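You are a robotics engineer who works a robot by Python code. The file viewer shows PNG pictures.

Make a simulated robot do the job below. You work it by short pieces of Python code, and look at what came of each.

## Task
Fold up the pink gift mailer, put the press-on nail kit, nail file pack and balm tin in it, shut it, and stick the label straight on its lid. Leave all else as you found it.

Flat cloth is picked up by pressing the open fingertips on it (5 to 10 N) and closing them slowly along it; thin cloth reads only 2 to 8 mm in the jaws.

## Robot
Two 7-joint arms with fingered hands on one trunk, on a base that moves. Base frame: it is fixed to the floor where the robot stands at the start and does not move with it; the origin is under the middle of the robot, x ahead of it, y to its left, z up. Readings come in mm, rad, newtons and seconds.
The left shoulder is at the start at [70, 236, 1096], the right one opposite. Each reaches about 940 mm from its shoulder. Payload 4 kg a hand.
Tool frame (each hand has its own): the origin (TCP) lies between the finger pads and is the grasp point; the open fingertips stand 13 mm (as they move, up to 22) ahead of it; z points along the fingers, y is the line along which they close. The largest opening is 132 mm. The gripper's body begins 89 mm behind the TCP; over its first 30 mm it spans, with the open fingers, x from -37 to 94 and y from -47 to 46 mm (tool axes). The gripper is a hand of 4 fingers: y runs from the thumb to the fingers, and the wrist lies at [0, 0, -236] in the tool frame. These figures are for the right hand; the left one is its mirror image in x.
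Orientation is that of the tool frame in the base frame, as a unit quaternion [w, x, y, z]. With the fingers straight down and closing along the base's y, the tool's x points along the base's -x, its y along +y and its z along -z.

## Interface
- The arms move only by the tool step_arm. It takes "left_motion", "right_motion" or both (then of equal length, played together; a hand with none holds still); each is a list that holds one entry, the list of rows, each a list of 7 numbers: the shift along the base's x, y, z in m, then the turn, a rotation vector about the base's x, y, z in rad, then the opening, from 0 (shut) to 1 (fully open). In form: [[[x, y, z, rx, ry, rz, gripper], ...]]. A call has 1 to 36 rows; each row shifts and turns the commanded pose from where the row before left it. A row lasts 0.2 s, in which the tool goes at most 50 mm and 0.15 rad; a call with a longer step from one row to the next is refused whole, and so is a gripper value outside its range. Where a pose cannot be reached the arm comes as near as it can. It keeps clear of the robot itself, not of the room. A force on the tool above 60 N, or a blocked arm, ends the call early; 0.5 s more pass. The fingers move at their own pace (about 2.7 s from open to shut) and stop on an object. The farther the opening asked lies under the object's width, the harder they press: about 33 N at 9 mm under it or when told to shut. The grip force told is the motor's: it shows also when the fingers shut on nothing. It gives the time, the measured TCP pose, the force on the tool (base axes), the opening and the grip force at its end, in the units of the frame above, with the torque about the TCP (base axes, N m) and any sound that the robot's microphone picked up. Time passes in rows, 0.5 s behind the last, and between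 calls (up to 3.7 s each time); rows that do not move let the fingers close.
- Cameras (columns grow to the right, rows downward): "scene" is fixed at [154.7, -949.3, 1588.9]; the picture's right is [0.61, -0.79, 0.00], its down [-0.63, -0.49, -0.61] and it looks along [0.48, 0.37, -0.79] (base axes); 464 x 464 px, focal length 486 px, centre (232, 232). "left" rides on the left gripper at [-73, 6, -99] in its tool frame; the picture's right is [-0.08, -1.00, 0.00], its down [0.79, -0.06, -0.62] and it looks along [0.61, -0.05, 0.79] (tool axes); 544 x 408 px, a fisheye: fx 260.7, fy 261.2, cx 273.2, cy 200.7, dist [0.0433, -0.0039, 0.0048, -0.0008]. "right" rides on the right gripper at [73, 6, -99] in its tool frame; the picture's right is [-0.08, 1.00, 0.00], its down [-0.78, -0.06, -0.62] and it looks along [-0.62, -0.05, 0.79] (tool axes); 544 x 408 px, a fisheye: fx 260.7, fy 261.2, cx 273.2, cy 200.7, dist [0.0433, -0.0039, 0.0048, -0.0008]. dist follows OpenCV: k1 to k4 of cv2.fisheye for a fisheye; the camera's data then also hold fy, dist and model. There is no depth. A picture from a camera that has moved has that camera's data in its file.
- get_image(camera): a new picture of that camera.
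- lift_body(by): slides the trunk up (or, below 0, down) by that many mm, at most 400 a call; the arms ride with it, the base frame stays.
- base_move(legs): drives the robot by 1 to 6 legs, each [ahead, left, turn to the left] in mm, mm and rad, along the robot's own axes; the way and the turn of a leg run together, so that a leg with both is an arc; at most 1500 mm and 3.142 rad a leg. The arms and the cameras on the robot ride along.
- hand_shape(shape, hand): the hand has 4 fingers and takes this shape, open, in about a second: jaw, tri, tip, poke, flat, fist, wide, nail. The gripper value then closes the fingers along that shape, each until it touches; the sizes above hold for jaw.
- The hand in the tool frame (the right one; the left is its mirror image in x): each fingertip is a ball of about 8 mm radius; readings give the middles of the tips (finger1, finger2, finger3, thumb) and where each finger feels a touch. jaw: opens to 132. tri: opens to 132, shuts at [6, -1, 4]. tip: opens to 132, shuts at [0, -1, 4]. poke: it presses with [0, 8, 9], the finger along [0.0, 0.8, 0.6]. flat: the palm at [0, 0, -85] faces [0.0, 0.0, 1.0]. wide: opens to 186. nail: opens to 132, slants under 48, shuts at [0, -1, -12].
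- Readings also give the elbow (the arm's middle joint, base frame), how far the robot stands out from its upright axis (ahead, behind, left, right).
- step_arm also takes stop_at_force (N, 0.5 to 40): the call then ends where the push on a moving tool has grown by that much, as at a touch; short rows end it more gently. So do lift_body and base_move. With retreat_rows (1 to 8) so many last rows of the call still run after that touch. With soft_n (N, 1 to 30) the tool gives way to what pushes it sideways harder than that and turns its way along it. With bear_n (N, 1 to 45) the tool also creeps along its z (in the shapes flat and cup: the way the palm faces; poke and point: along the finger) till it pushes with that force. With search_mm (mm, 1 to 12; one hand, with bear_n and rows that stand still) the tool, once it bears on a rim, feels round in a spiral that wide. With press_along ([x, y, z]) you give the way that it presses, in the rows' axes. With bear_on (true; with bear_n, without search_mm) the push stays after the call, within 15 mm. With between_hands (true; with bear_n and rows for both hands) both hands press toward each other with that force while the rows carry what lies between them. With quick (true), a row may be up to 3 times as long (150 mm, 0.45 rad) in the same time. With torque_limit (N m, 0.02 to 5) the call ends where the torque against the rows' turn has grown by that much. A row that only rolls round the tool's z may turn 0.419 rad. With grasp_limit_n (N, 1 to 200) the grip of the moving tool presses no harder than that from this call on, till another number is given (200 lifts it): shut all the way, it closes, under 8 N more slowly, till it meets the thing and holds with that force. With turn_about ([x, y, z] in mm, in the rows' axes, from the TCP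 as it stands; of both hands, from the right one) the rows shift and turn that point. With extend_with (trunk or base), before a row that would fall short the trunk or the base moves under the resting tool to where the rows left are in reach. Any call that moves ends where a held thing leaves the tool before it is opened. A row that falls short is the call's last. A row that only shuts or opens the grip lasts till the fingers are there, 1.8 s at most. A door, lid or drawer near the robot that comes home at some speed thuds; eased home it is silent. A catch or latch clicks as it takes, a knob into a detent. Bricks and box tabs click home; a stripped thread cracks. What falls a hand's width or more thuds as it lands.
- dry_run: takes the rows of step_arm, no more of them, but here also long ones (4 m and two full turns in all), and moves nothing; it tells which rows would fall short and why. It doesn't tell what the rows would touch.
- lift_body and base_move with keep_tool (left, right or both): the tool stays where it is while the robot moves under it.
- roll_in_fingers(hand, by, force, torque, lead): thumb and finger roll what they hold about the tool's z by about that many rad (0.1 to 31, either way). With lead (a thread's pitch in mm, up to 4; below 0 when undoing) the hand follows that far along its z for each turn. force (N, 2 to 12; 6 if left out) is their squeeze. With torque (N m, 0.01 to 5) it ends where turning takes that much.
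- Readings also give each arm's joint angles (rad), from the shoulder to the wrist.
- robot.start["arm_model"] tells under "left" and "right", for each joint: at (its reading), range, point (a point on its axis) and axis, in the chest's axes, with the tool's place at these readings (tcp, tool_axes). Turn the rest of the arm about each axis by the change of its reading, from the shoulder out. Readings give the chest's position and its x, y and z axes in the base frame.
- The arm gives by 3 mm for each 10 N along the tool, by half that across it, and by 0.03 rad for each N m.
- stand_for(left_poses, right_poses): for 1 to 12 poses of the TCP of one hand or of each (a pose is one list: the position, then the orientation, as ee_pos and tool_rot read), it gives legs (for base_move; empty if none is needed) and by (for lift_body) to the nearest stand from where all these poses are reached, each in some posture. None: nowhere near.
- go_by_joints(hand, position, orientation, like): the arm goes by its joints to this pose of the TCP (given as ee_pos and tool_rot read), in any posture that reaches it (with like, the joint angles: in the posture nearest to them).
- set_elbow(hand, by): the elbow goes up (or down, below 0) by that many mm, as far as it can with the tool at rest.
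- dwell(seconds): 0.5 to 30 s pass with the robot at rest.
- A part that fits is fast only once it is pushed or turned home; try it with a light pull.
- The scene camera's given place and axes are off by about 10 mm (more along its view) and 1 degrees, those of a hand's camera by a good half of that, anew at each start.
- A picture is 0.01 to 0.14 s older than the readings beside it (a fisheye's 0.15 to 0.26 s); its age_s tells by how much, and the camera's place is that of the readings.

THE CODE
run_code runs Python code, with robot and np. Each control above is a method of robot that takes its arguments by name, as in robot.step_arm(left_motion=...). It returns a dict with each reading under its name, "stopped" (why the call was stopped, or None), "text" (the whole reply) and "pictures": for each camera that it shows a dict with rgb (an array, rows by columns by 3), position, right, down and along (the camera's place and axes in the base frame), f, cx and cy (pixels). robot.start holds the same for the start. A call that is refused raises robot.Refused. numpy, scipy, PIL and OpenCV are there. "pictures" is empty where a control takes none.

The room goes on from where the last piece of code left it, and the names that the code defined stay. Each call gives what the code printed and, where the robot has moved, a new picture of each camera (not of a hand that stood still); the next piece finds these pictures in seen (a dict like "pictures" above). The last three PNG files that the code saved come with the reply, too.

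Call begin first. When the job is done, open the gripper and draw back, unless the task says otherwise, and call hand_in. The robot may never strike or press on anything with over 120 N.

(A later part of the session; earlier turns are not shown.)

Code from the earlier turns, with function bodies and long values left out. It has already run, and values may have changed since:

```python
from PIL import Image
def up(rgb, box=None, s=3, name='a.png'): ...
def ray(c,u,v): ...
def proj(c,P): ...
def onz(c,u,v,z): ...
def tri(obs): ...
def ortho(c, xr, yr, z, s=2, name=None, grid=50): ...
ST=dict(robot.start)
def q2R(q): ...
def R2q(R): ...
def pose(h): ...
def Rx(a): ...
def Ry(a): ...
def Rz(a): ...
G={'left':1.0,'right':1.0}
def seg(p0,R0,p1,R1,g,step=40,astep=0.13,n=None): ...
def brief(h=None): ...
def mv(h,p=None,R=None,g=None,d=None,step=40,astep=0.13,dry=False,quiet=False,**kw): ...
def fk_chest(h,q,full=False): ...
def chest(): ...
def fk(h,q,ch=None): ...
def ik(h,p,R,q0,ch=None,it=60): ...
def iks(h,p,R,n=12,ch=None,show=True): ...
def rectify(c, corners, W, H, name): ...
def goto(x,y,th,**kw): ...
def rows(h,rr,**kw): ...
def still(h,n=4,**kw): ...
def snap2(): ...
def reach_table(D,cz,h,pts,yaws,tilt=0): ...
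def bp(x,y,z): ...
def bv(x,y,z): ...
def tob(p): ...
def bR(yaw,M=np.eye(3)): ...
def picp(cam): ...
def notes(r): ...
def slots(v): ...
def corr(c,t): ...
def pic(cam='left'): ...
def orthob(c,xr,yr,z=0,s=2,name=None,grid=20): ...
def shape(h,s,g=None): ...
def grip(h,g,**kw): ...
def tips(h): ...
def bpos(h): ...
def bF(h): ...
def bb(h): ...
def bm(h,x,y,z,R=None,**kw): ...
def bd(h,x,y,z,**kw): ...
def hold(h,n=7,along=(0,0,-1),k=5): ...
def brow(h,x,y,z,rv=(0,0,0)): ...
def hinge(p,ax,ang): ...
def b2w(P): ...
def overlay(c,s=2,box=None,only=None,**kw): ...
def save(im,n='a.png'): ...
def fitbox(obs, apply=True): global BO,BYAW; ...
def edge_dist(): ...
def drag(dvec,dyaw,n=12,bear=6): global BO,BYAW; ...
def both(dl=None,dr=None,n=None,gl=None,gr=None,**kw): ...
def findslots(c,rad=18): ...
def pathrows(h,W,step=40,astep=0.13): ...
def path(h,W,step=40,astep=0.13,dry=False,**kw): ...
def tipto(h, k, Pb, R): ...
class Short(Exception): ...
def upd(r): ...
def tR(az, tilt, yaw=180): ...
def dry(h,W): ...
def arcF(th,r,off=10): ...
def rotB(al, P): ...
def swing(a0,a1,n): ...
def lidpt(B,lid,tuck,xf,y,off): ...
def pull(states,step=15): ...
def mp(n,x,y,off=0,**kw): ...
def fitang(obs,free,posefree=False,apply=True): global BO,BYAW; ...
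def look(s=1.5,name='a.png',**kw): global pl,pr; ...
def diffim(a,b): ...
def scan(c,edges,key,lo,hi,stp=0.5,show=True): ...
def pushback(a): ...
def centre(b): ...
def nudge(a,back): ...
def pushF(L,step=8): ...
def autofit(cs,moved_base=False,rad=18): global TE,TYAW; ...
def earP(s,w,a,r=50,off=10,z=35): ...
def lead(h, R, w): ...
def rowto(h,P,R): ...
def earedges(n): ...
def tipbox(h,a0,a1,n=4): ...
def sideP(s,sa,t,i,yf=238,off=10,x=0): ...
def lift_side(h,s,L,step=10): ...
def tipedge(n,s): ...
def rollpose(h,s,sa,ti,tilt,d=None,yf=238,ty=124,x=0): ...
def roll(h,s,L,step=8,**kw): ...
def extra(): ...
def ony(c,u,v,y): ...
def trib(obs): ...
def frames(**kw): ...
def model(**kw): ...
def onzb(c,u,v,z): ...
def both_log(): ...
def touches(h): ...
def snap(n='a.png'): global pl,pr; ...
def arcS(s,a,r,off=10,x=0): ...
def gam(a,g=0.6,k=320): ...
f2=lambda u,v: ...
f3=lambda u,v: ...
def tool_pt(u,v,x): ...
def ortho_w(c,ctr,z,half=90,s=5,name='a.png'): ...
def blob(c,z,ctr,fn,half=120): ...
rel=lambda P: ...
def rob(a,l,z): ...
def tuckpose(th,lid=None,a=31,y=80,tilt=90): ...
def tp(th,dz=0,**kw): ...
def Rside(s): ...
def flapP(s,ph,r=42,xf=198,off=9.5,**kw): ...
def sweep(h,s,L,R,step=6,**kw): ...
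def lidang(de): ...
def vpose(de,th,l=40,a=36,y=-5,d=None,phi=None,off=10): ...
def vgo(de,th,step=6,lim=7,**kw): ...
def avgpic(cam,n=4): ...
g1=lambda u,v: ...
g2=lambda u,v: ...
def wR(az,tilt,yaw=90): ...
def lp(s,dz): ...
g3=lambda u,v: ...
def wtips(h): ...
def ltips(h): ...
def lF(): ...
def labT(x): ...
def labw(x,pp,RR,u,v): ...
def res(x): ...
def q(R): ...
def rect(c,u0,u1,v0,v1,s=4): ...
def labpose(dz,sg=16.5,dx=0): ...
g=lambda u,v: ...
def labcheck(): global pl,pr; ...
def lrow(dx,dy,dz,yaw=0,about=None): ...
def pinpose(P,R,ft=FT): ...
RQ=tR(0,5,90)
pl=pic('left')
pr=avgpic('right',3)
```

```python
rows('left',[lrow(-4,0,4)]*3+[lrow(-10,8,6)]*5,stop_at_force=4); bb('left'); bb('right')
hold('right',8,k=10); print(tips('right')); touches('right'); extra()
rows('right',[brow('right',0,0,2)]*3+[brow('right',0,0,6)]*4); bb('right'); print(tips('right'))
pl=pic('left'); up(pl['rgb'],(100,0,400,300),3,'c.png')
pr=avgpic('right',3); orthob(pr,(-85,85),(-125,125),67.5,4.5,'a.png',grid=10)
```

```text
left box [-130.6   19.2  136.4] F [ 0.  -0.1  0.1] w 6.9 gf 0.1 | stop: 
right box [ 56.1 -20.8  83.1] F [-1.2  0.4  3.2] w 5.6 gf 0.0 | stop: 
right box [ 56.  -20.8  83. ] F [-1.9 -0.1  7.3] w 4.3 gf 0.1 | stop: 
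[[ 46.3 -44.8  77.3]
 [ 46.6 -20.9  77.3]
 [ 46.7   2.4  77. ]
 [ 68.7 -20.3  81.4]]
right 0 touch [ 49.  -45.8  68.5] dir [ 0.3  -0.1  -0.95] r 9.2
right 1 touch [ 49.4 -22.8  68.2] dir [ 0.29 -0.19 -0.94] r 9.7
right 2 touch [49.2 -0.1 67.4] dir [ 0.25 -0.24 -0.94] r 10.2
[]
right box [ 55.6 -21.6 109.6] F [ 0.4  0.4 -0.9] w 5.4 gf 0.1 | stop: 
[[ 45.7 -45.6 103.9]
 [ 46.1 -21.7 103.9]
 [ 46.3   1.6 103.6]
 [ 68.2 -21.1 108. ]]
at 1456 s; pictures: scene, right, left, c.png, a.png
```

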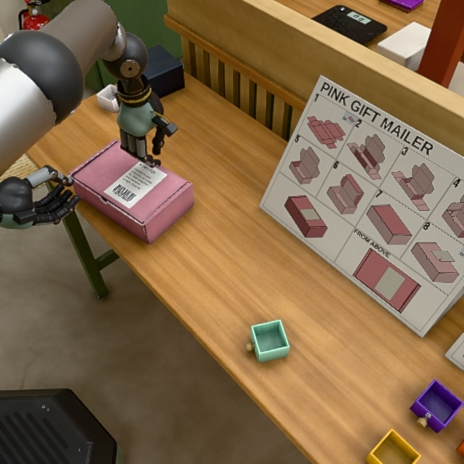

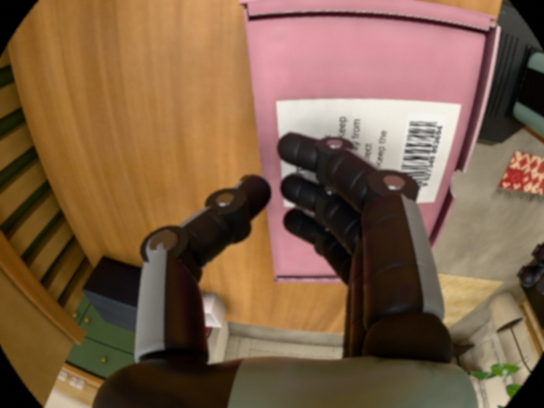

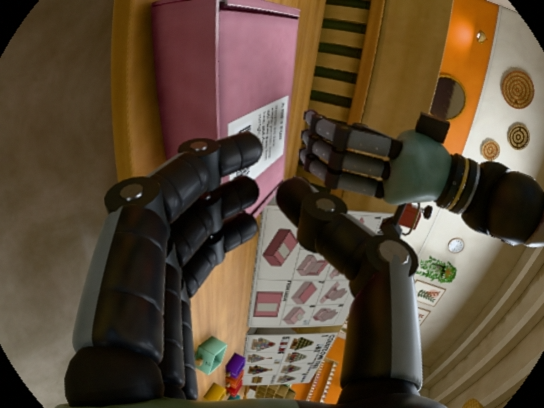

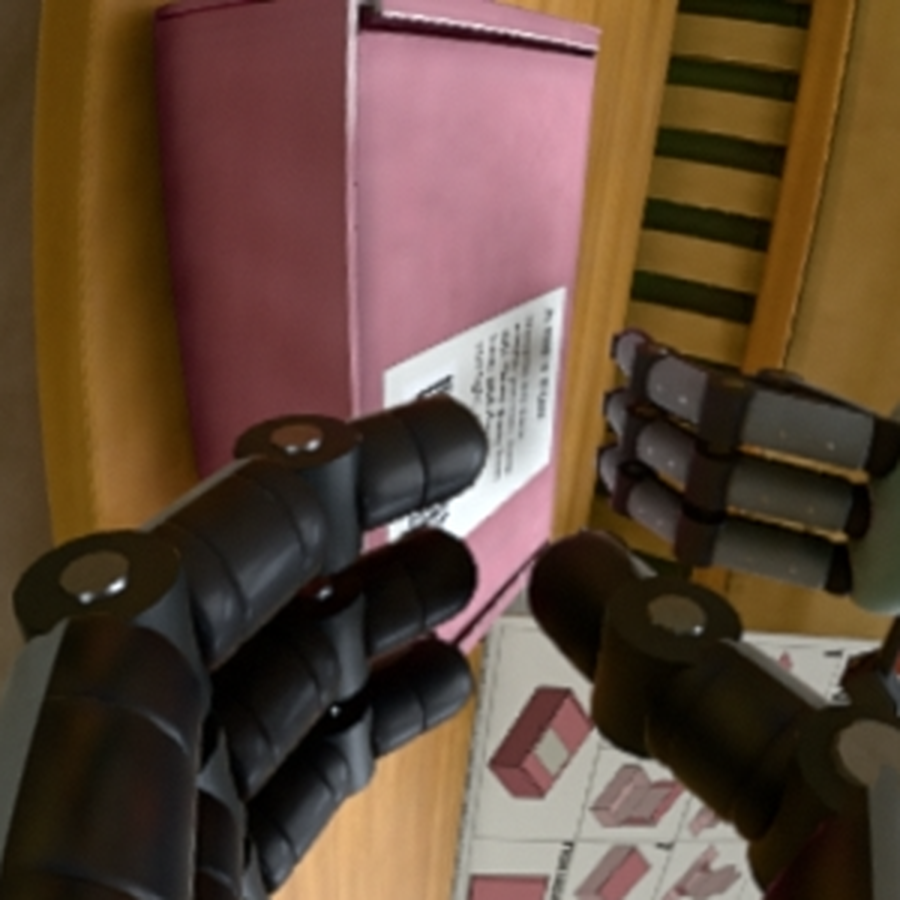

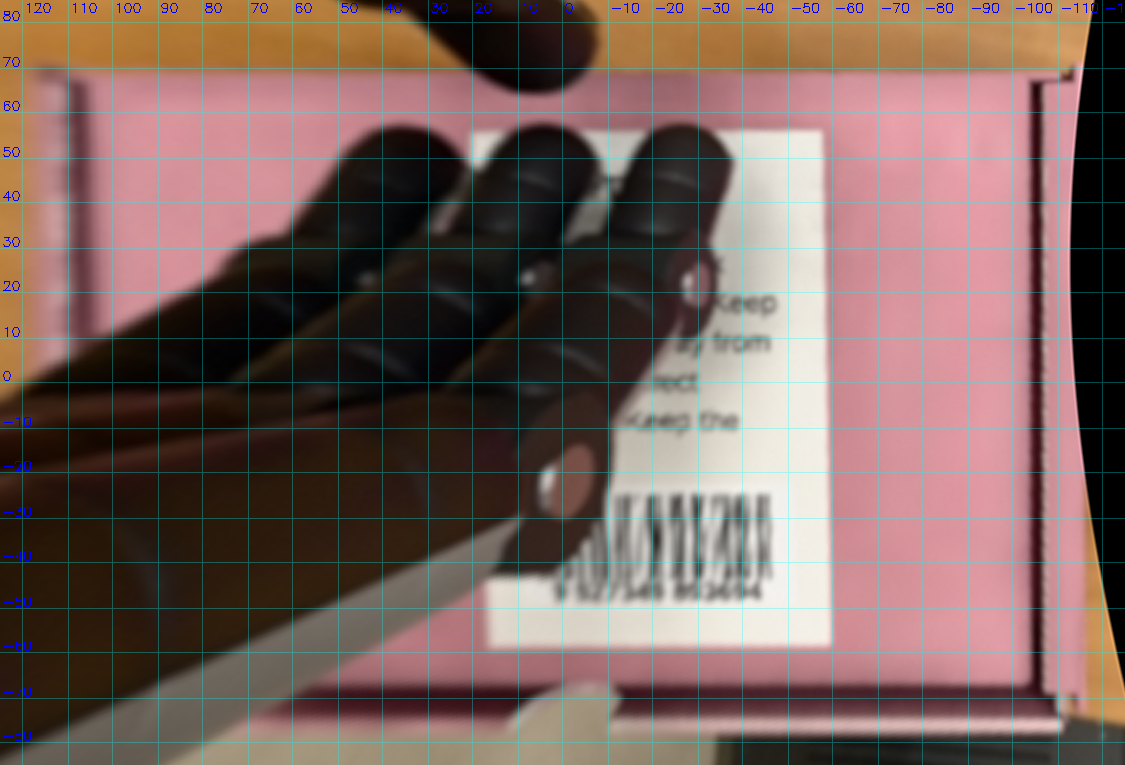

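```python
def press(x,y,n=10,k=10,R=None):
    R=RQ if R is None else R
    zl=68.5-(68.5-x)*4.5/134.5
    W=[tipto('right',1,(x,y,zl+9+12),R)]
    if not dry('right',W+[tipto('right',1,(x,y,zl+2),R)]): return False
    path('right',W,step=20)
    rows('right',[brow('right',0,0,-2)]*9,stop_at_force=2)
    rows('right',[[0,0,0,0,0,0,G['right']]]*k,bear_n=n,press_along=[0.,0.,-1.]); bb('right'); print(tips('right').tolist()); touches('right'); extra()
    rows('right',[brow('right',0,0,3)]*2+[brow('right',0,0,6)]*3); print(bpos('right'))
    return True
press(0,-20.5) and press(-24,-20.5) and press(-46,-20.5) and press(24,-20.5)
pr=avgpic('right',3); orthob(pr,(-85,85),(-125,125),66.5,4.5,'a.png',grid=10)
```

```text
2 | every row is in reach
right box [  9.6 -20.4  92.9] F [-1.2  0.4  0.2] w 5.4 gf 0.2 | stop: 
right box [  8.4 -19.7  79.7] F [-1.7 -0.2  9.7] w 4.6 gf 0.1 | stop: 
[[-1.5, -42.4, 73.1], [-2.0, -19.5, 73.3], [-0.8, 3.5, 73.5], [21.1, -19.2, 78.2]]
right 0 touch [  0.5 -42.1  64.2] dir [ 0.22  0.04 -0.97] r 9.1
right 1 touch [  1.5 -18.8  63.7] dir [ 0.34  0.07 -0.94] r 10.2
right 2 touch [ 0.6  4.5 63.2] dir [ 0.14  0.1  -0.99] r 10.5
[]
[  8.7 -19.6 101.8]
2 | every row is in reach
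right box [-13.3 -21.2  90.4] F [-0.   0.1  0.4] w 5.1 gf 0.0 | stop: 
right box [-13.6 -20.   79.9] F [-2.  -0.8  9.5] w 4.2 gf 0.0 | stop: 
[[-22.0, -42.5, 73.7], [-23.1, -20.6, 72.6], [-23.5, 2.7, 73.3], [-0.9, -19.5, 78.3]]
right 0 touch [-19.9 -43.6  63.7] dir [ 0.2  -0.1  -0.97] r 10.3
right 1 touch [-20.2 -21.7  64.7] dir [ 0.34 -0.13 -0.93] r 8.5
right 2 touch [-20.7   2.9  65. ] dir [ 0.32  0.03 -0.95] r 8.8
[]
[-12.4 -21.3  99.3]
2 | every row is in reach
right box [-35.3 -20.5  94.6] F [-0.   0.4 -0.4] w 5.4 gf 0.0 | stop: 
right box [-34.5 -21.4  79.2] F [-1.6 -0.2  9.6] w 4.3 gf 0.0 | stop: 
[[-44.2, -44.0, 73.1], [-44.2, -21.0, 73.6], [-44.4, 2.2, 73.7], [-22.8, -21.4, 77.2]]
right 0 touch [-42.5 -45.3  65. ] dir [ 0.2  -0.15 -0.97] r 8.4
right 1 touch [-41.9 -22.4  63.8] dir [ 0.23 -0.14 -0.96] r 10.1
right 2 touch [-42.4   0.1  63.6] dir [ 0.19 -0.2  -0.96] r 10.5
[]
[-34.8 -21.4  98.6]
2 | every row is in reach
right box [ 35.6 -18.1  94. ] F [0.  0.  0.2] w 5.2 gf 0.0 | stop: 
right box [ 34.  -20.5  83.8] F [-1.3 -0.7  9.4] w 4.8 gf 0.0 | stop: 
[[24.3, -43.1, 77.8], [24.3, -20.1, 78.1], [24.8, 2.3, 77.8], [45.7, -20.5, 81.8]]
right 0 touch [ 26.9 -42.7  69.2] dir [ 0.29  0.05 -0.96] r 9.0
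right 1 touch [ 26.8 -18.5  69.3] dir [ 0.27  0.17 -0.95] r 9.3
right 2 touch [27.4  3.4 69.2] dir [ 0.28  0.12 -0.95] r 9.1
[]
[ 34.5 -20.6 102.9]
at 1483 s; pictures: scene, right, a.png
```

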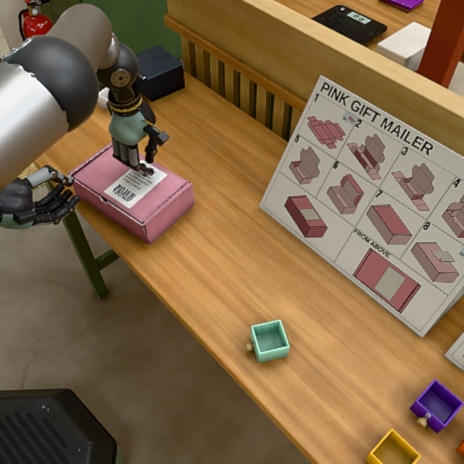

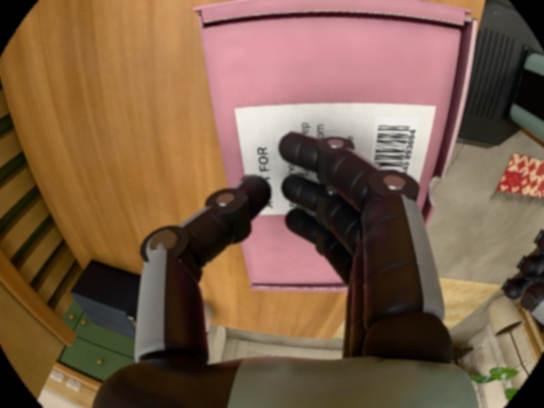

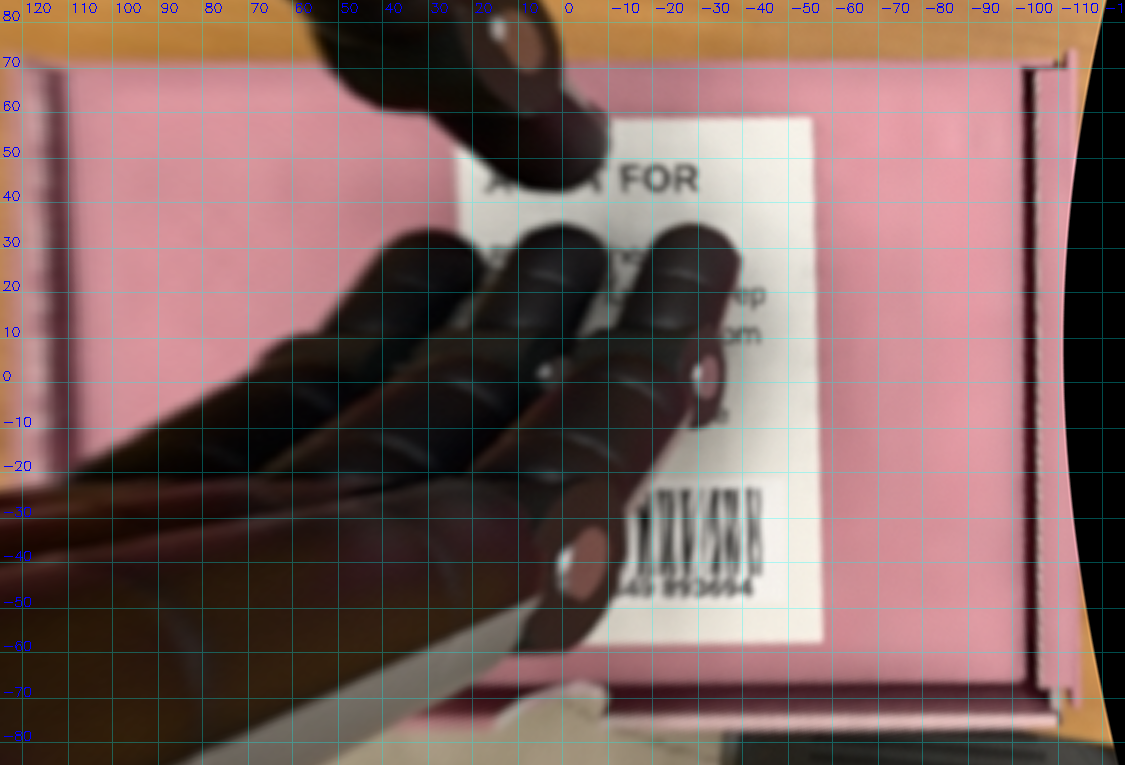

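```python
import io,contextlib
for x,y in [(50,-10),(50,-29),(12,-29),(12,-10),(-14,-10),(-14,-29),(-50,-29),(-50,-10)]:
    b=io.StringIO()
    with contextlib.redirect_stdout(b): ok=press(x,y,n=11,k=7)
    L=b.getvalue().split('\n'); print((x,y),ok,[l for l in L if l.startswith('right box')][-1:], [l for l in L if l.startswith('[[')], [l for l in L if 'heard' in l])
    if not ok: print(b.getvalue()); break
pr=avgpic('right',3); orthob(pr,(-85,85),(-125,125),66.5,4.5,'a.png',grid=10)
```

```text
(50, -10) True ['right box [57.9 -9.1 83. ] F [-1.9  0.5  9.2] w 4.0 gf 0.0 | stop: '] ['[[49.4, -31.8, 77.1], [48.1, -8.7, 77.3], [49.6, 13.6, 77.1], [69.5, -9.1, 81.0]]'] []
(50, -29) True ['right box [ 58.4 -27.3  83.9] F [-2.4 -0.1 10.4] w 3.7 gf 0.1 | stop: '] ['[[50.2, -50.4, 76.7], [49.7, -26.2, 77.4], [49.6, -4.8, 76.5], [70.0, -27.3, 81.8]]'] []
(12, -29) True ['right box [ 21. -28.  82.] F [-2.5 -0.9 10.7] w 3.3 gf 0.1 | stop: '] ['[[12.3, -50.8, 76.1], [12.7, -28.0, 76.3], [11.1, -5.5, 77.0], [33.0, -28.0, 79.2]]'] []
(12, -10) True ['right box [ 20.4 -10.8  82.2] F [-2.5 -0.5 10.1] w 2.8 gf 0.1 | stop: '] ['[[10.4, -33.9, 76.4], [11.5, -10.8, 76.8], [12.1, 12.0, 76.8], [32.4, -10.8, 79.5]]'] []
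(-14, -10) True ['right box [ -4.6 -10.6  80.3] F [-2.2 -0.8 10.6] w 3.5 gf 0.0 | stop: '] ['[[-12.9, -34.3, 73.6], [-13.8, -10.6, 74.6], [-12.7, 12.7, 74.5], [6.2, -10.4, 77.1]]'] []
(-14, -29) True ['right box [ -5.5 -30.3  80.2] F [-1.7 -0.5 10.5] w 3.2 gf 0.1 | stop: '] ['[[-15.8, -52.9, 73.7], [-13.6, -29.2, 74.1], [-14.1, -7.2, 74.6], [5.8, -30.1, 77.4]]'] []
(-50, -29) True ['right box [-39.6 -30.   79.7] F [-2.3 -0.6 10.2] w 3.5 gf 0.0 | stop: '] ['[[-48.4, -53.1, 74.4], [-47.7, -30.2, 74.1], [-49.0, -6.9, 73.9], [-27.3, -30.0, 77.3]]'] []
(-50, -10) True ['right box [-40.5 -10.9  79.4] F [-2.2 -0.5 10.1] w 3.5 gf 0.0 | stop: '] ['[[-48.4, -33.6, 74.2], [-49.2, -11.0, 73.1], [-48.2, 12.5, 73.1], [-29.3, -11.3, 76.8]]'] []
at 1533 s; pictures: scene, right, a.png
```

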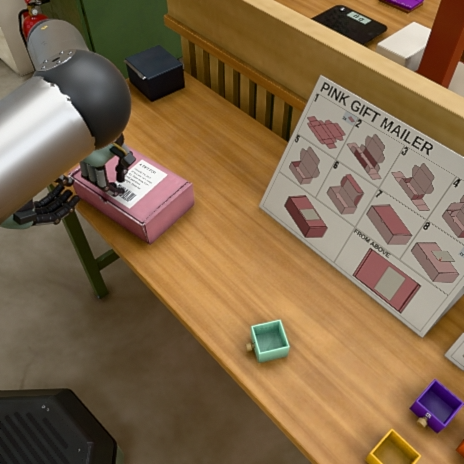

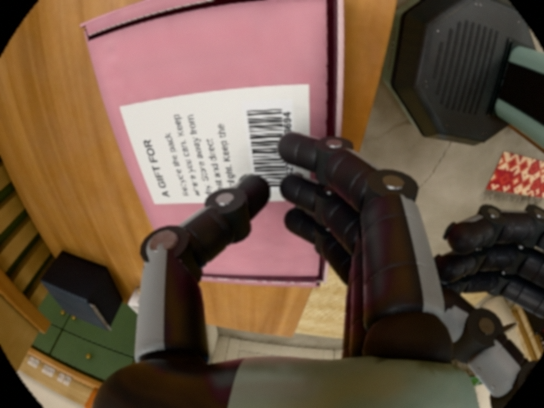

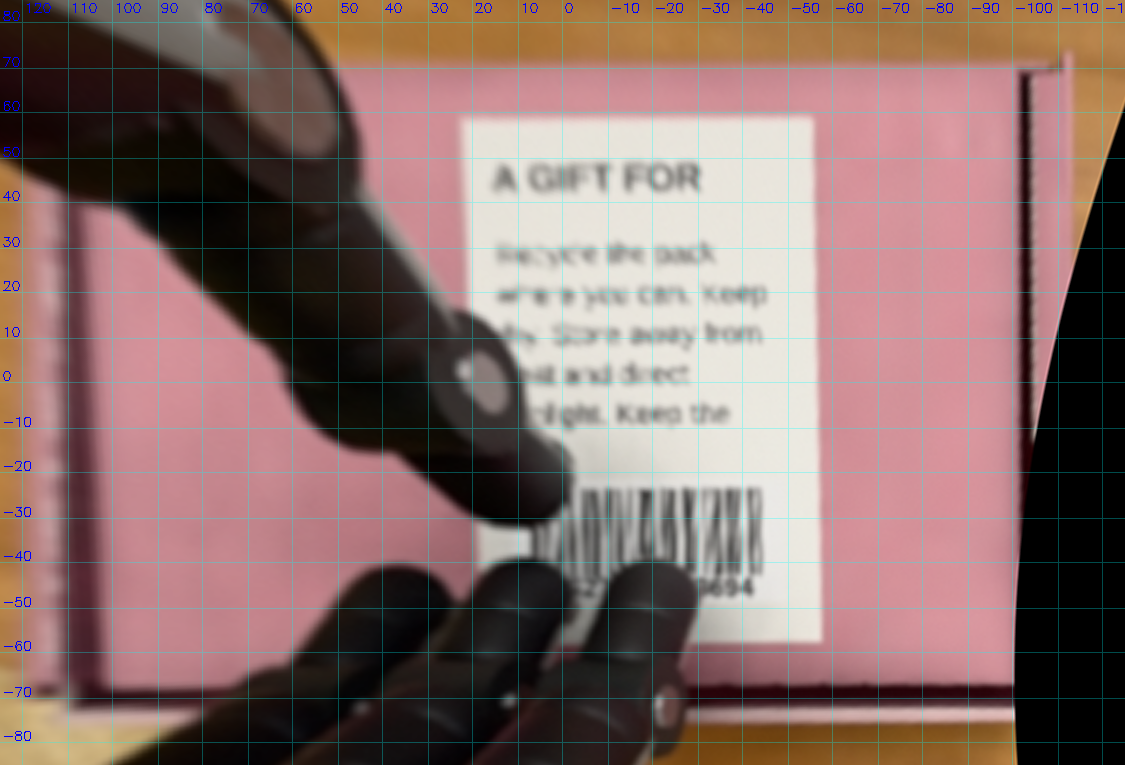

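```python
W=[(bp(-40,-30,170),tR(0,15,90)),(bp(-50,-230,220),tR(0,25,90))]
if dry('right',W): path('right',W,step=30,stop_at_force=5)
W=[(bp(-110,30,200),pose('left')[1]),(bp(-40,10,215),tR(0,25,180)),(bp(10,0,185),bR(180))]
dry('left',W)
```

```text
4 | every row is in reach
right box [ -47.7 -230.8  218.7] F [-0.5  0.6  0.5] w 4.2 gf 0.1 | stop: 
8 | left hand would fall short: row 4, 5, 6, 7, 8 (row 4: joint 6 at its end (1 is at the shoulder); short by 7.0 mm and 0.157 rad; another posture of the arm reaches the last pose; with extend_with the robot looks for a place from which the rows are in reach)
at 1546 s; pictures: scene, right
```

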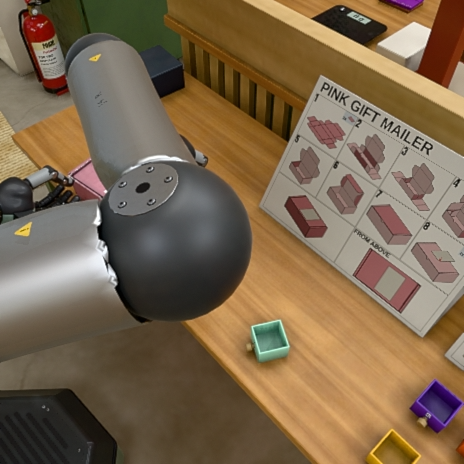

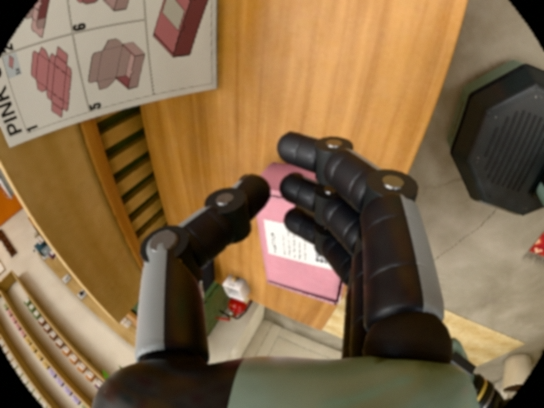

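```python
for nm,W in [('a',[(bp(-110,30,200),pose('left')[1]),(bp(-20,-20,200),tR(0,30,90))]),
             ('b',[(bp(-110,30,200),pose('left')[1]),(bp(-20,-20,200),tR(0,30,90)),(bp(0,-20,190),tR(0,10,90))]),
             ('c',[(bp(-110,30,200),pose('left')[1]),(bp(-20,-20,200),tR(0,30,90)),(bp(0,-20,190),tR(0,10,90)),(bp(10,0,185),bR(180))]),
             ('d',[(bp(-110,30,200),pose('left')[1]),(bp(-20,-20,200),tR(0,30,90)),(bp(0,-60,190),tR(90,25,0))]),
             ]:
    print(nm,end=' '); dry('left',W)
print(ST['left_joint angles'],ST['left_elbow'])
```

```text
a 3 | every row is in reach
b 4 | left hand would fall short: row 4 (row 4: joint 6 at its end (1 is at the shoulder); short by 13.0 mm and 0.227 rad; another posture of the arm reaches the last pose; with extend_with the robot looks for a place from which the rows are in reach)
c 8 | left hand would fall short: row 4, 5, 6, 7, 8 (row 4: joint 6 at its end (1 is at the shoulder); short by 13.0 mm and 0.227 rad; another posture of the arm reaches the last pose; with extend_with the robot looks for a place from which the rows are in reach)
d 5 | left hand would fall short: row 4, 5 (row 4: joint 6 at its end (1 is at the shoulder); short by 16.0 mm and 0.244 rad; the last pose is in reach with the trunk moved by 150.0 mm; with extend_with the robot looks for a place from which the rows are in reach)
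[1.388, 0.346, -2.255, 2.262, 0.166, -1.904, -1.059] [409.5, -28.4, 1177.0]
at 1546 s; pictures: scene
```

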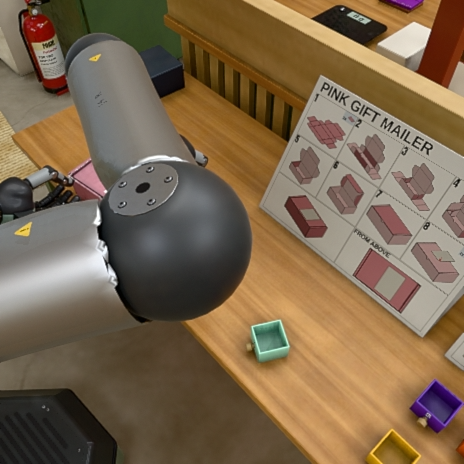

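```python
W=[(bp(-120,30,200),pose('left')[1],0.5),(bp(40,-50,170),tR(0,32,90),1.0)]
if dry('left',W):
    path('left',W,step=25,stop_at_force=5); still('left',8)
pl=avgpic('left',4); orthob(pl,(-85,85),(-125,125),66.5,4.5,'a.png',grid=1000); up(pl['rgb'],(0,0,544,408),2,'c.png')
```

```text
3 | every row is in reach
left box [ 39.  -47.3 169.2] F [0.4 1.1 0.2] w 131.9 gf 0.0 | stop:
at 1558 s; pictures: scene, left, a.png, c.png
```

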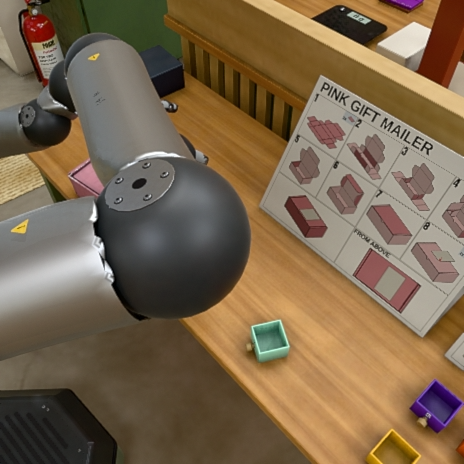

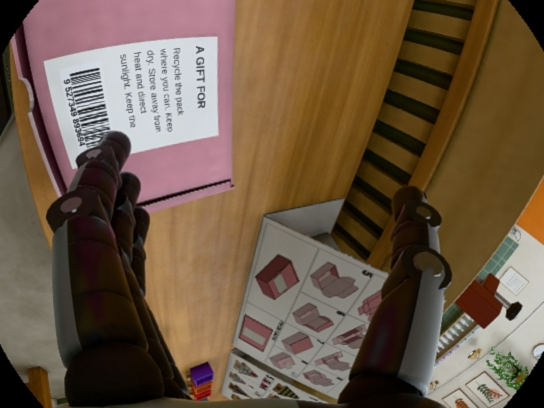

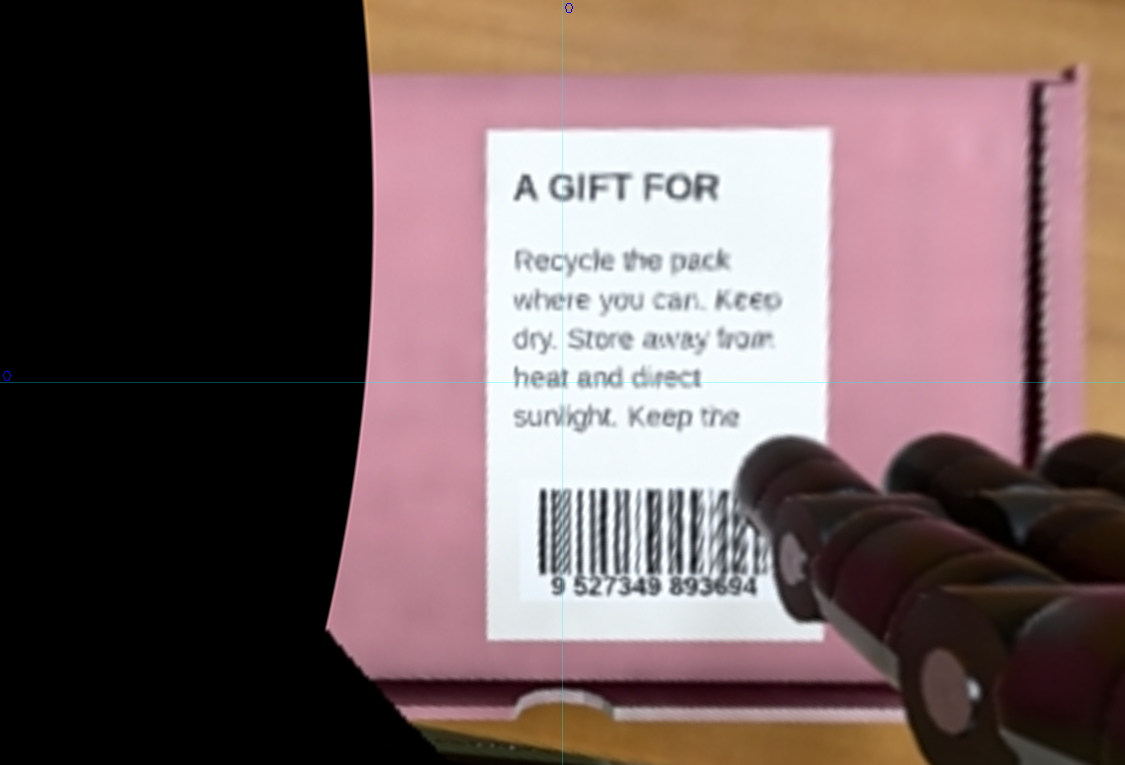

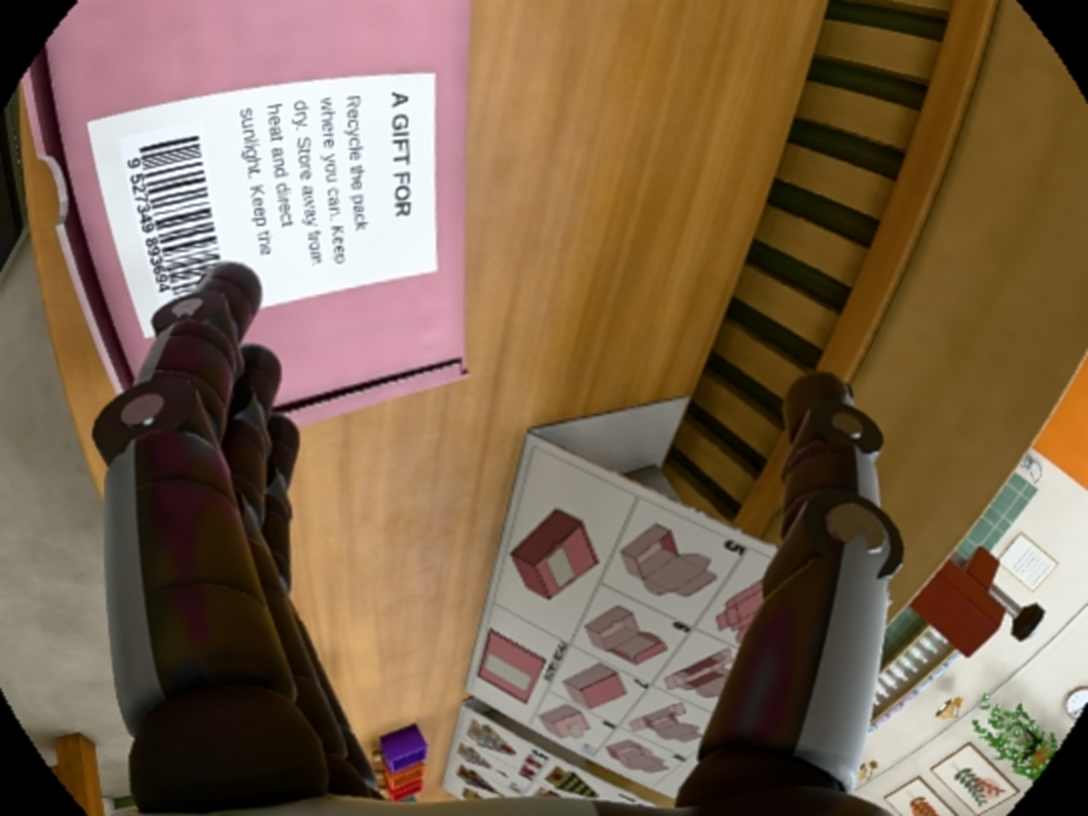

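```python
A0=Image.open('a.png').copy(); LV=pose('left')
W=[(bp(-60,30,215),tR(0,45,90)),(bp(-130,110,230),tR(0,55,90))]
if dry('left',W): path('left',W,step=30,stop_at_force=5)
G['right']=0.03
W=[(bp(-10,-60,190),tR(0,15,90)),tipto('right',1,(0,-20.5,110),RQ),tipto('right',1,(0,-20.5,88),RQ)]
if dry('right',W):
    path('right',W,step=25,stop_at_force=5)
    rows('right',[brow('right',0,0,-2)]*9,stop_at_force=2)
    rows('right',[[0,0,0,0,0,0,G['right']]]*5,bear_n=3,press_along=[0.,0.,-1.]); bb('right')
    for i in range(4):
        rows('right',[brow('right',1,0,0)]*2,bear_n=3,press_along=[0.,0.,-1.]); bb('right')
    print(tips('right')); extra()
    rows('right',[brow('right',0,0,3)]*2+[brow('right',0,0,6)]*4); bb('right')
pr=avgpic('right',3); orthob(pr,(-85,85),(-125,125),66.5,4.5,'a.png',grid=10)
```

```text
4 | left hand would fall short: row 4 (row 4: joint 4 at its end (1 is at the shoulder); short by 31.0 mm and 0.052 rad; the last pose is in reach with the trunk moved by 100.0 mm; with extend_with the robot looks for a place from which the rows are in reach)
4 | right hand would fall short: row 2, 3, 4 (row 2: the arm would meet the other arm; short by 71.0 mm and 0.052 rad; the last pose is in reach with the trunk moved by -300.0 mm; with extend_with the robot looks for a place from which the rows are in reach)
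at 1558 s; pictures: scene, a.png
```

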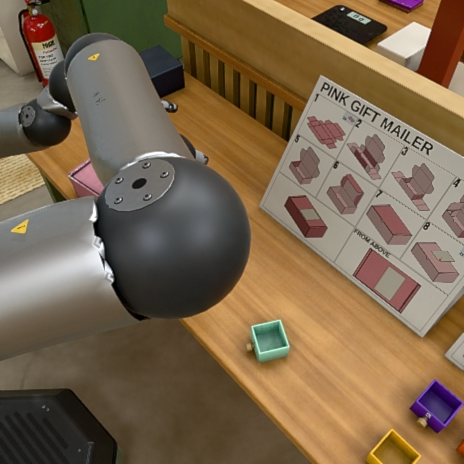

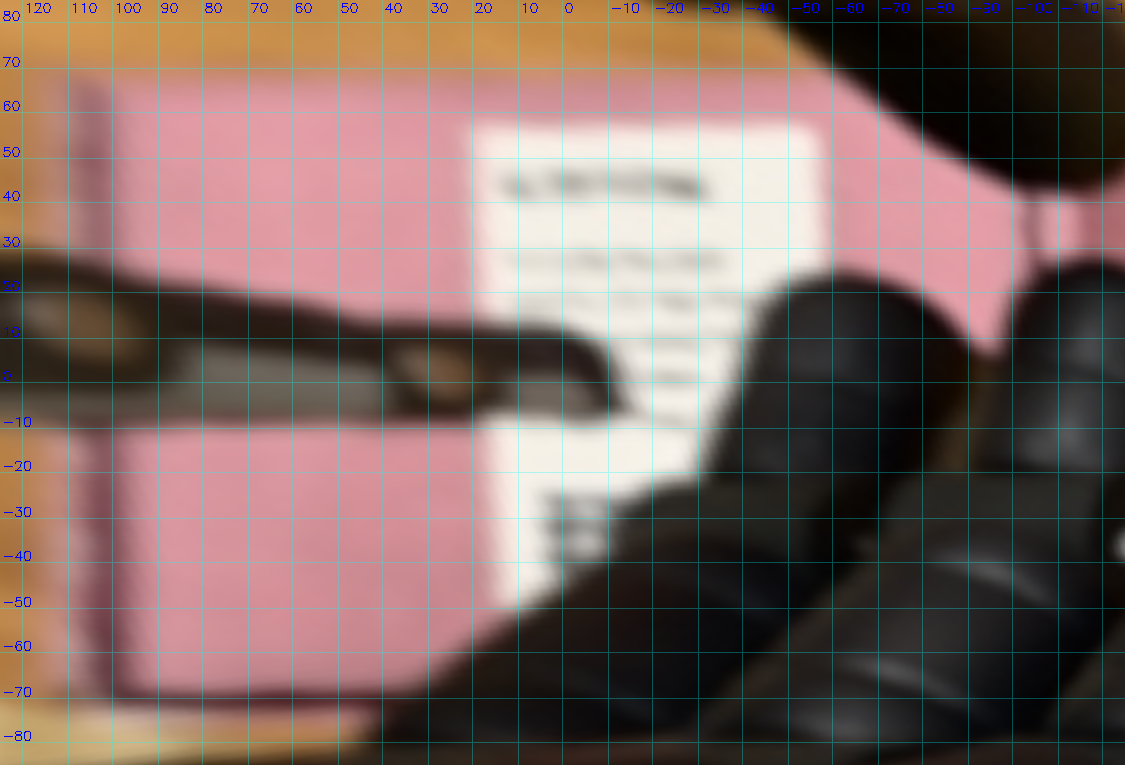

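```python
W=[(bp(20,20,215),tR(0,38,90)),(bp(-10,220,235),tR(0,45,90))]
okl=dry('left',W)
if okl: path('left',W,step=30,stop_at_force=5)
W=[(bp(-10,-60,190),tR(0,15,90)),tipto('right',1,(0,-20.5,110),RQ),tipto('right',1,(0,-20.5,88),RQ)]
if okl and dry('right',W):
    path('right',W,step=25,stop_at_force=5)
    rows('right',[brow('right',0,0,-2)]*9,stop_at_force=2)
    rows('right',[[0,0,0,0,0,0,G['right']]]*5,bear_n=3,press_along=[0.,0.,-1.]); bb('right')
    for i in range(4):
        rows('right',[brow('right',1,0,0)]*2,bear_n=3,press_along=[0.,0.,-1.]); bb('right')
    print(tips('right')); extra()
    rows('right',[brow('right',0,0,3)]*2+[brow('right',0,0,6)]*4); bb('right')
pr=avgpic('right',3); orthob(pr,(-85,85),(-125,125),66.5,4.5,'a.png',grid=10)
```

```text
4 | every row is in reach
left box [ -9.5 218.7 236.9] F [ 0.2  0.1 -0.3] w 131.9 gf 0.0 | stop: 
4 | every row is in reach
right box [  8.6 -21.4  93.4] F [0.1 0.9 0. ] w 4.2 gf 0.1 | stop: 
right box [  9.2 -20.2  80.9] F [-0.5 -0.1  2.6] w 4.4 gf 0.0 | stop: 
right box [ 10.6 -19.5  82.2] F [-1.1 -0.1  4.4] w 4.8 gf 0.0 | stop: 
right box [ 13.4 -21.5  81.6] F [-2.  -0.1  5. ] w 4.3 gf 0.1 | stop: 
right box [ 14.4 -20.7  82. ] F [-0.9 -0.   2.9] w 4.3 gf 0.0 | stop: 
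right box [ 17.3 -19.8  81.5] F [-0.4 -1.2  2.9] w 4.7 gf 0.1 | stop: 
[[  7.8 -43.2  75.9]
 [  8.7 -20.1  75.2]
 [  7.2   3.5  75.5]
 [ 29.9 -19.7  78.9]]
[]
right box [ 17.8 -20.2 110.5] F [ 0.4 -0.1 -0.1] w 4.6 gf 0.2 | stop:
at 1591 s; pictures: scene, right, left, a.png
```

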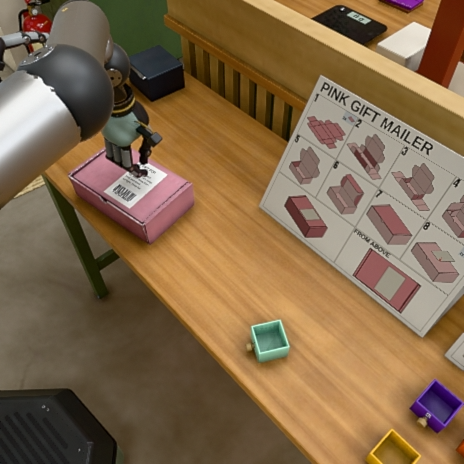

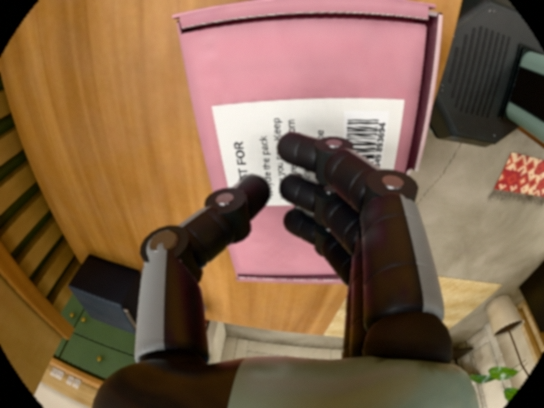

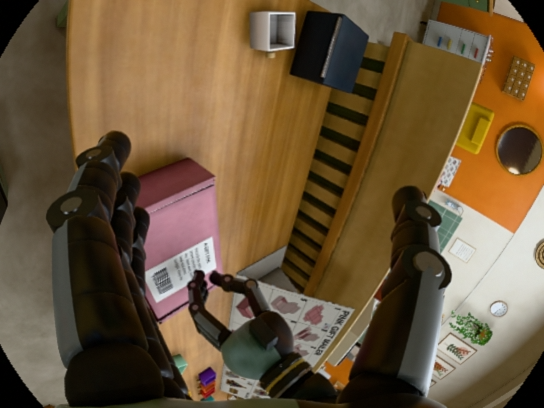

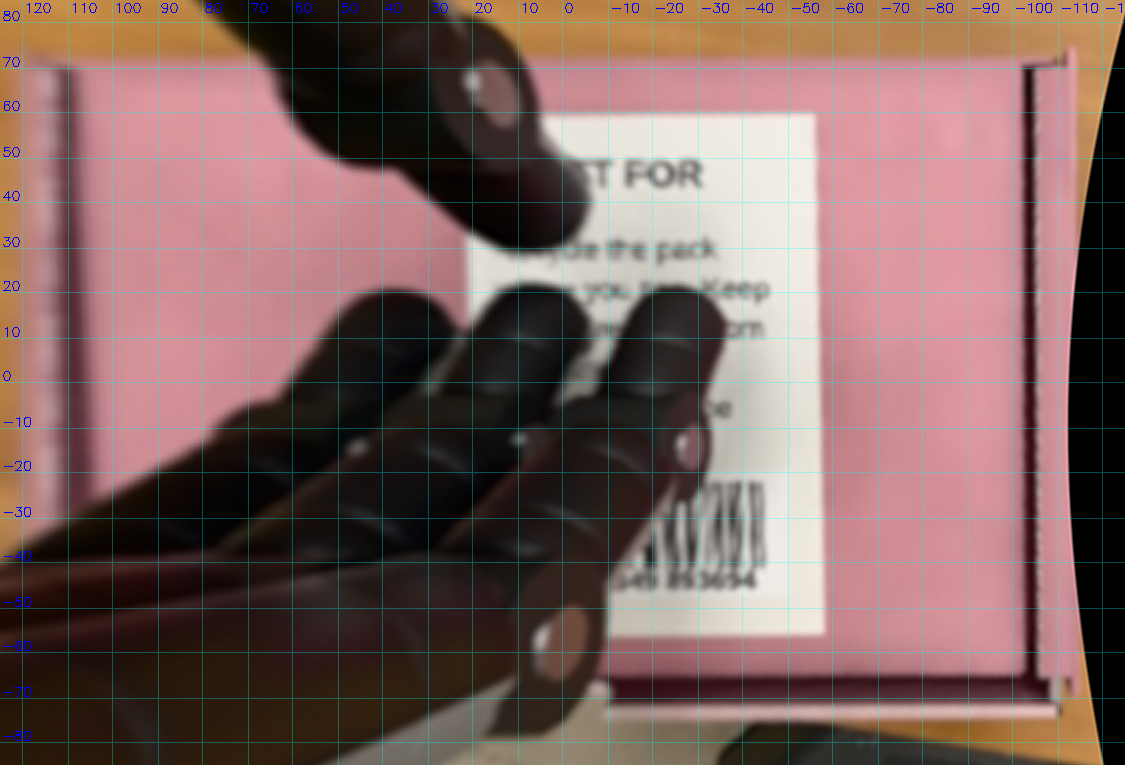

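```python
def wipe(y,n=8):
    W=[tipto('right',1,(-50,y,100),RQ),tipto('right',1,(-50,y,86),RQ)]
    if not dry('right',W+[tipto('right',1,(-50,y,73),RQ),tipto('right',1,(50,y,76),RQ)]): return False
    path('right',W,step=25)
    rows('right',[brow('right',0,0,-2)]*9,stop_at_force=2)
    rows('right',[[0,0,0,0,0,0,G['right']]]*5,bear_n=n,press_along=[0.,0.,-1.]); bb('right')
    rows('right',[brow('right',4,0,0.13)]*25,bear_n=n,press_along=[0.,0.,-1.]); bb('right'); print(tips('right').tolist()); extra()
    rows('right',[brow('right',0,0,3)]*2+[brow('right',0,0,6)]*4); bb('right'); return True
wipe(-12)
pr=avgpic('right',3); orthob(pr,(-85,85),(-125,125),66.5,4.5,'a.png',grid=10)
```

```text
5 | every row is in reach
right box [-43.6 -12.6  92.8] F [-0.2 -0.5 -0.5] w 4.6 gf 0.0 | stop: 
right box [-41.1 -12.   79.4] F [-1.5 -0.4  7.3] w 4.5 gf 0.1 | stop: 
right box [ 58.7 -10.7  83.7] F [-2.8  0.4  7.3] w 3.5 gf 0.0 | stop: 
[[50.2, -33.7, 77.4], [48.9, -10.9, 77.2], [49.6, 13.0, 77.4], [71.2, -10.6, 81.0]]
[]
right box [ 59.1 -12.2 109.2] F [-0.1  0.2 -0.1] w 3.8 gf 0.0 | stop:
at 1604 s; pictures: scene, right, a.png
```

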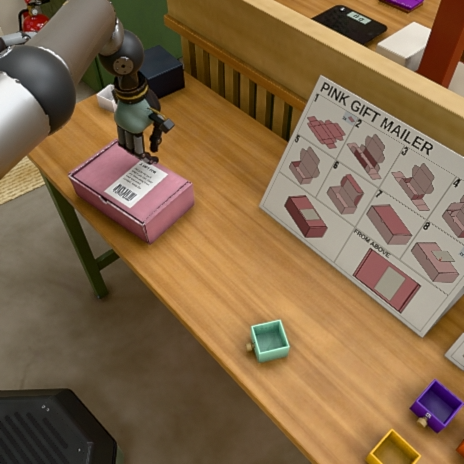

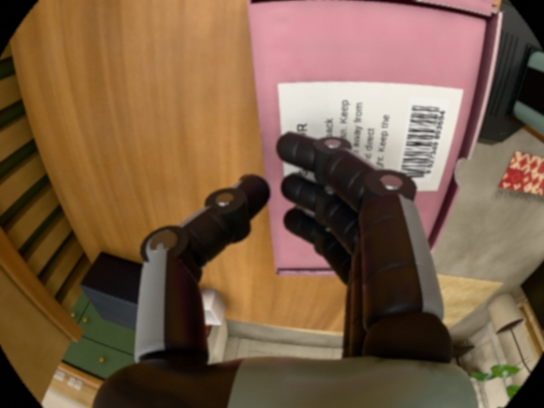

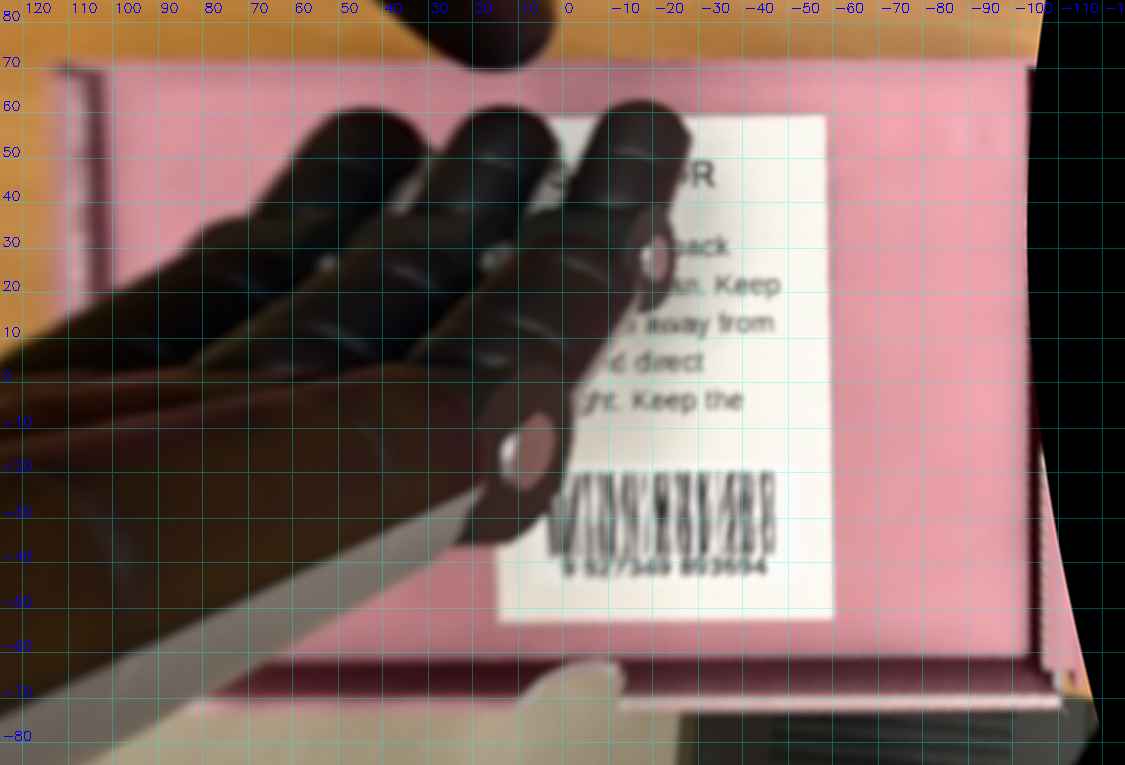

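```python
wipe(-29)
W=[(bp(30,-40,170),tR(0,15,90)),(bp(-50,-230,230),tR(0,25,90),1.0)]
if dry('right',W): path('right',W,step=30,stop_at_force=5); still('right',8)
W=[(bp(10,110,215),tR(0,35,90)),(bp(40,20,190),tR(0,32,90))]
if dry('left',W): path('left',W,step=30,stop_at_force=5)
pl=avgpic('left',4); orthob(pl,(-85,85),(-125,125),66.5,4.5,'a.png',grid=1000); up(pl['rgb'],(0,0,544,408),2,'c.png')
```

```text
6 | every row is in reach
right box [-39.9 -29.   92.4] F [ 0.3 -0.3  0.6] w 3.8 gf 0.0 | stop: 
right box [-41.6 -27.1  79.5] F [-1.4 -0.7  6.8] w 4.9 gf 0.1 | stop: 
right box [ 58.2 -27.2  83. ] F [-2.7 -0.2  8. ] w 4.3 gf 0.1 | stop: 
[[48.2, -50.0, 75.8], [47.5, -27.0, 77.0], [49.0, -4.4, 77.1], [70.8, -27.2, 80.4]]
[]
right box [ 59.2 -26.7 110.2] F [-0.1  0.1  0.2] w 3.8 gf 0.0 | stop: 
4 | every row is in reach
right box [ -48.6 -230.8  229.1] F [-0.3  0.2 -0.2] w 131.5 gf 0.1 | stop: 
3 | every row is in reach
left box [ 39.5  18.9 190.6] F [-0.4  0.8  0.9] w 131.9 gf 0.1 | stop:
at 1640 s; pictures: scene, right, left, a.png, c.png
```

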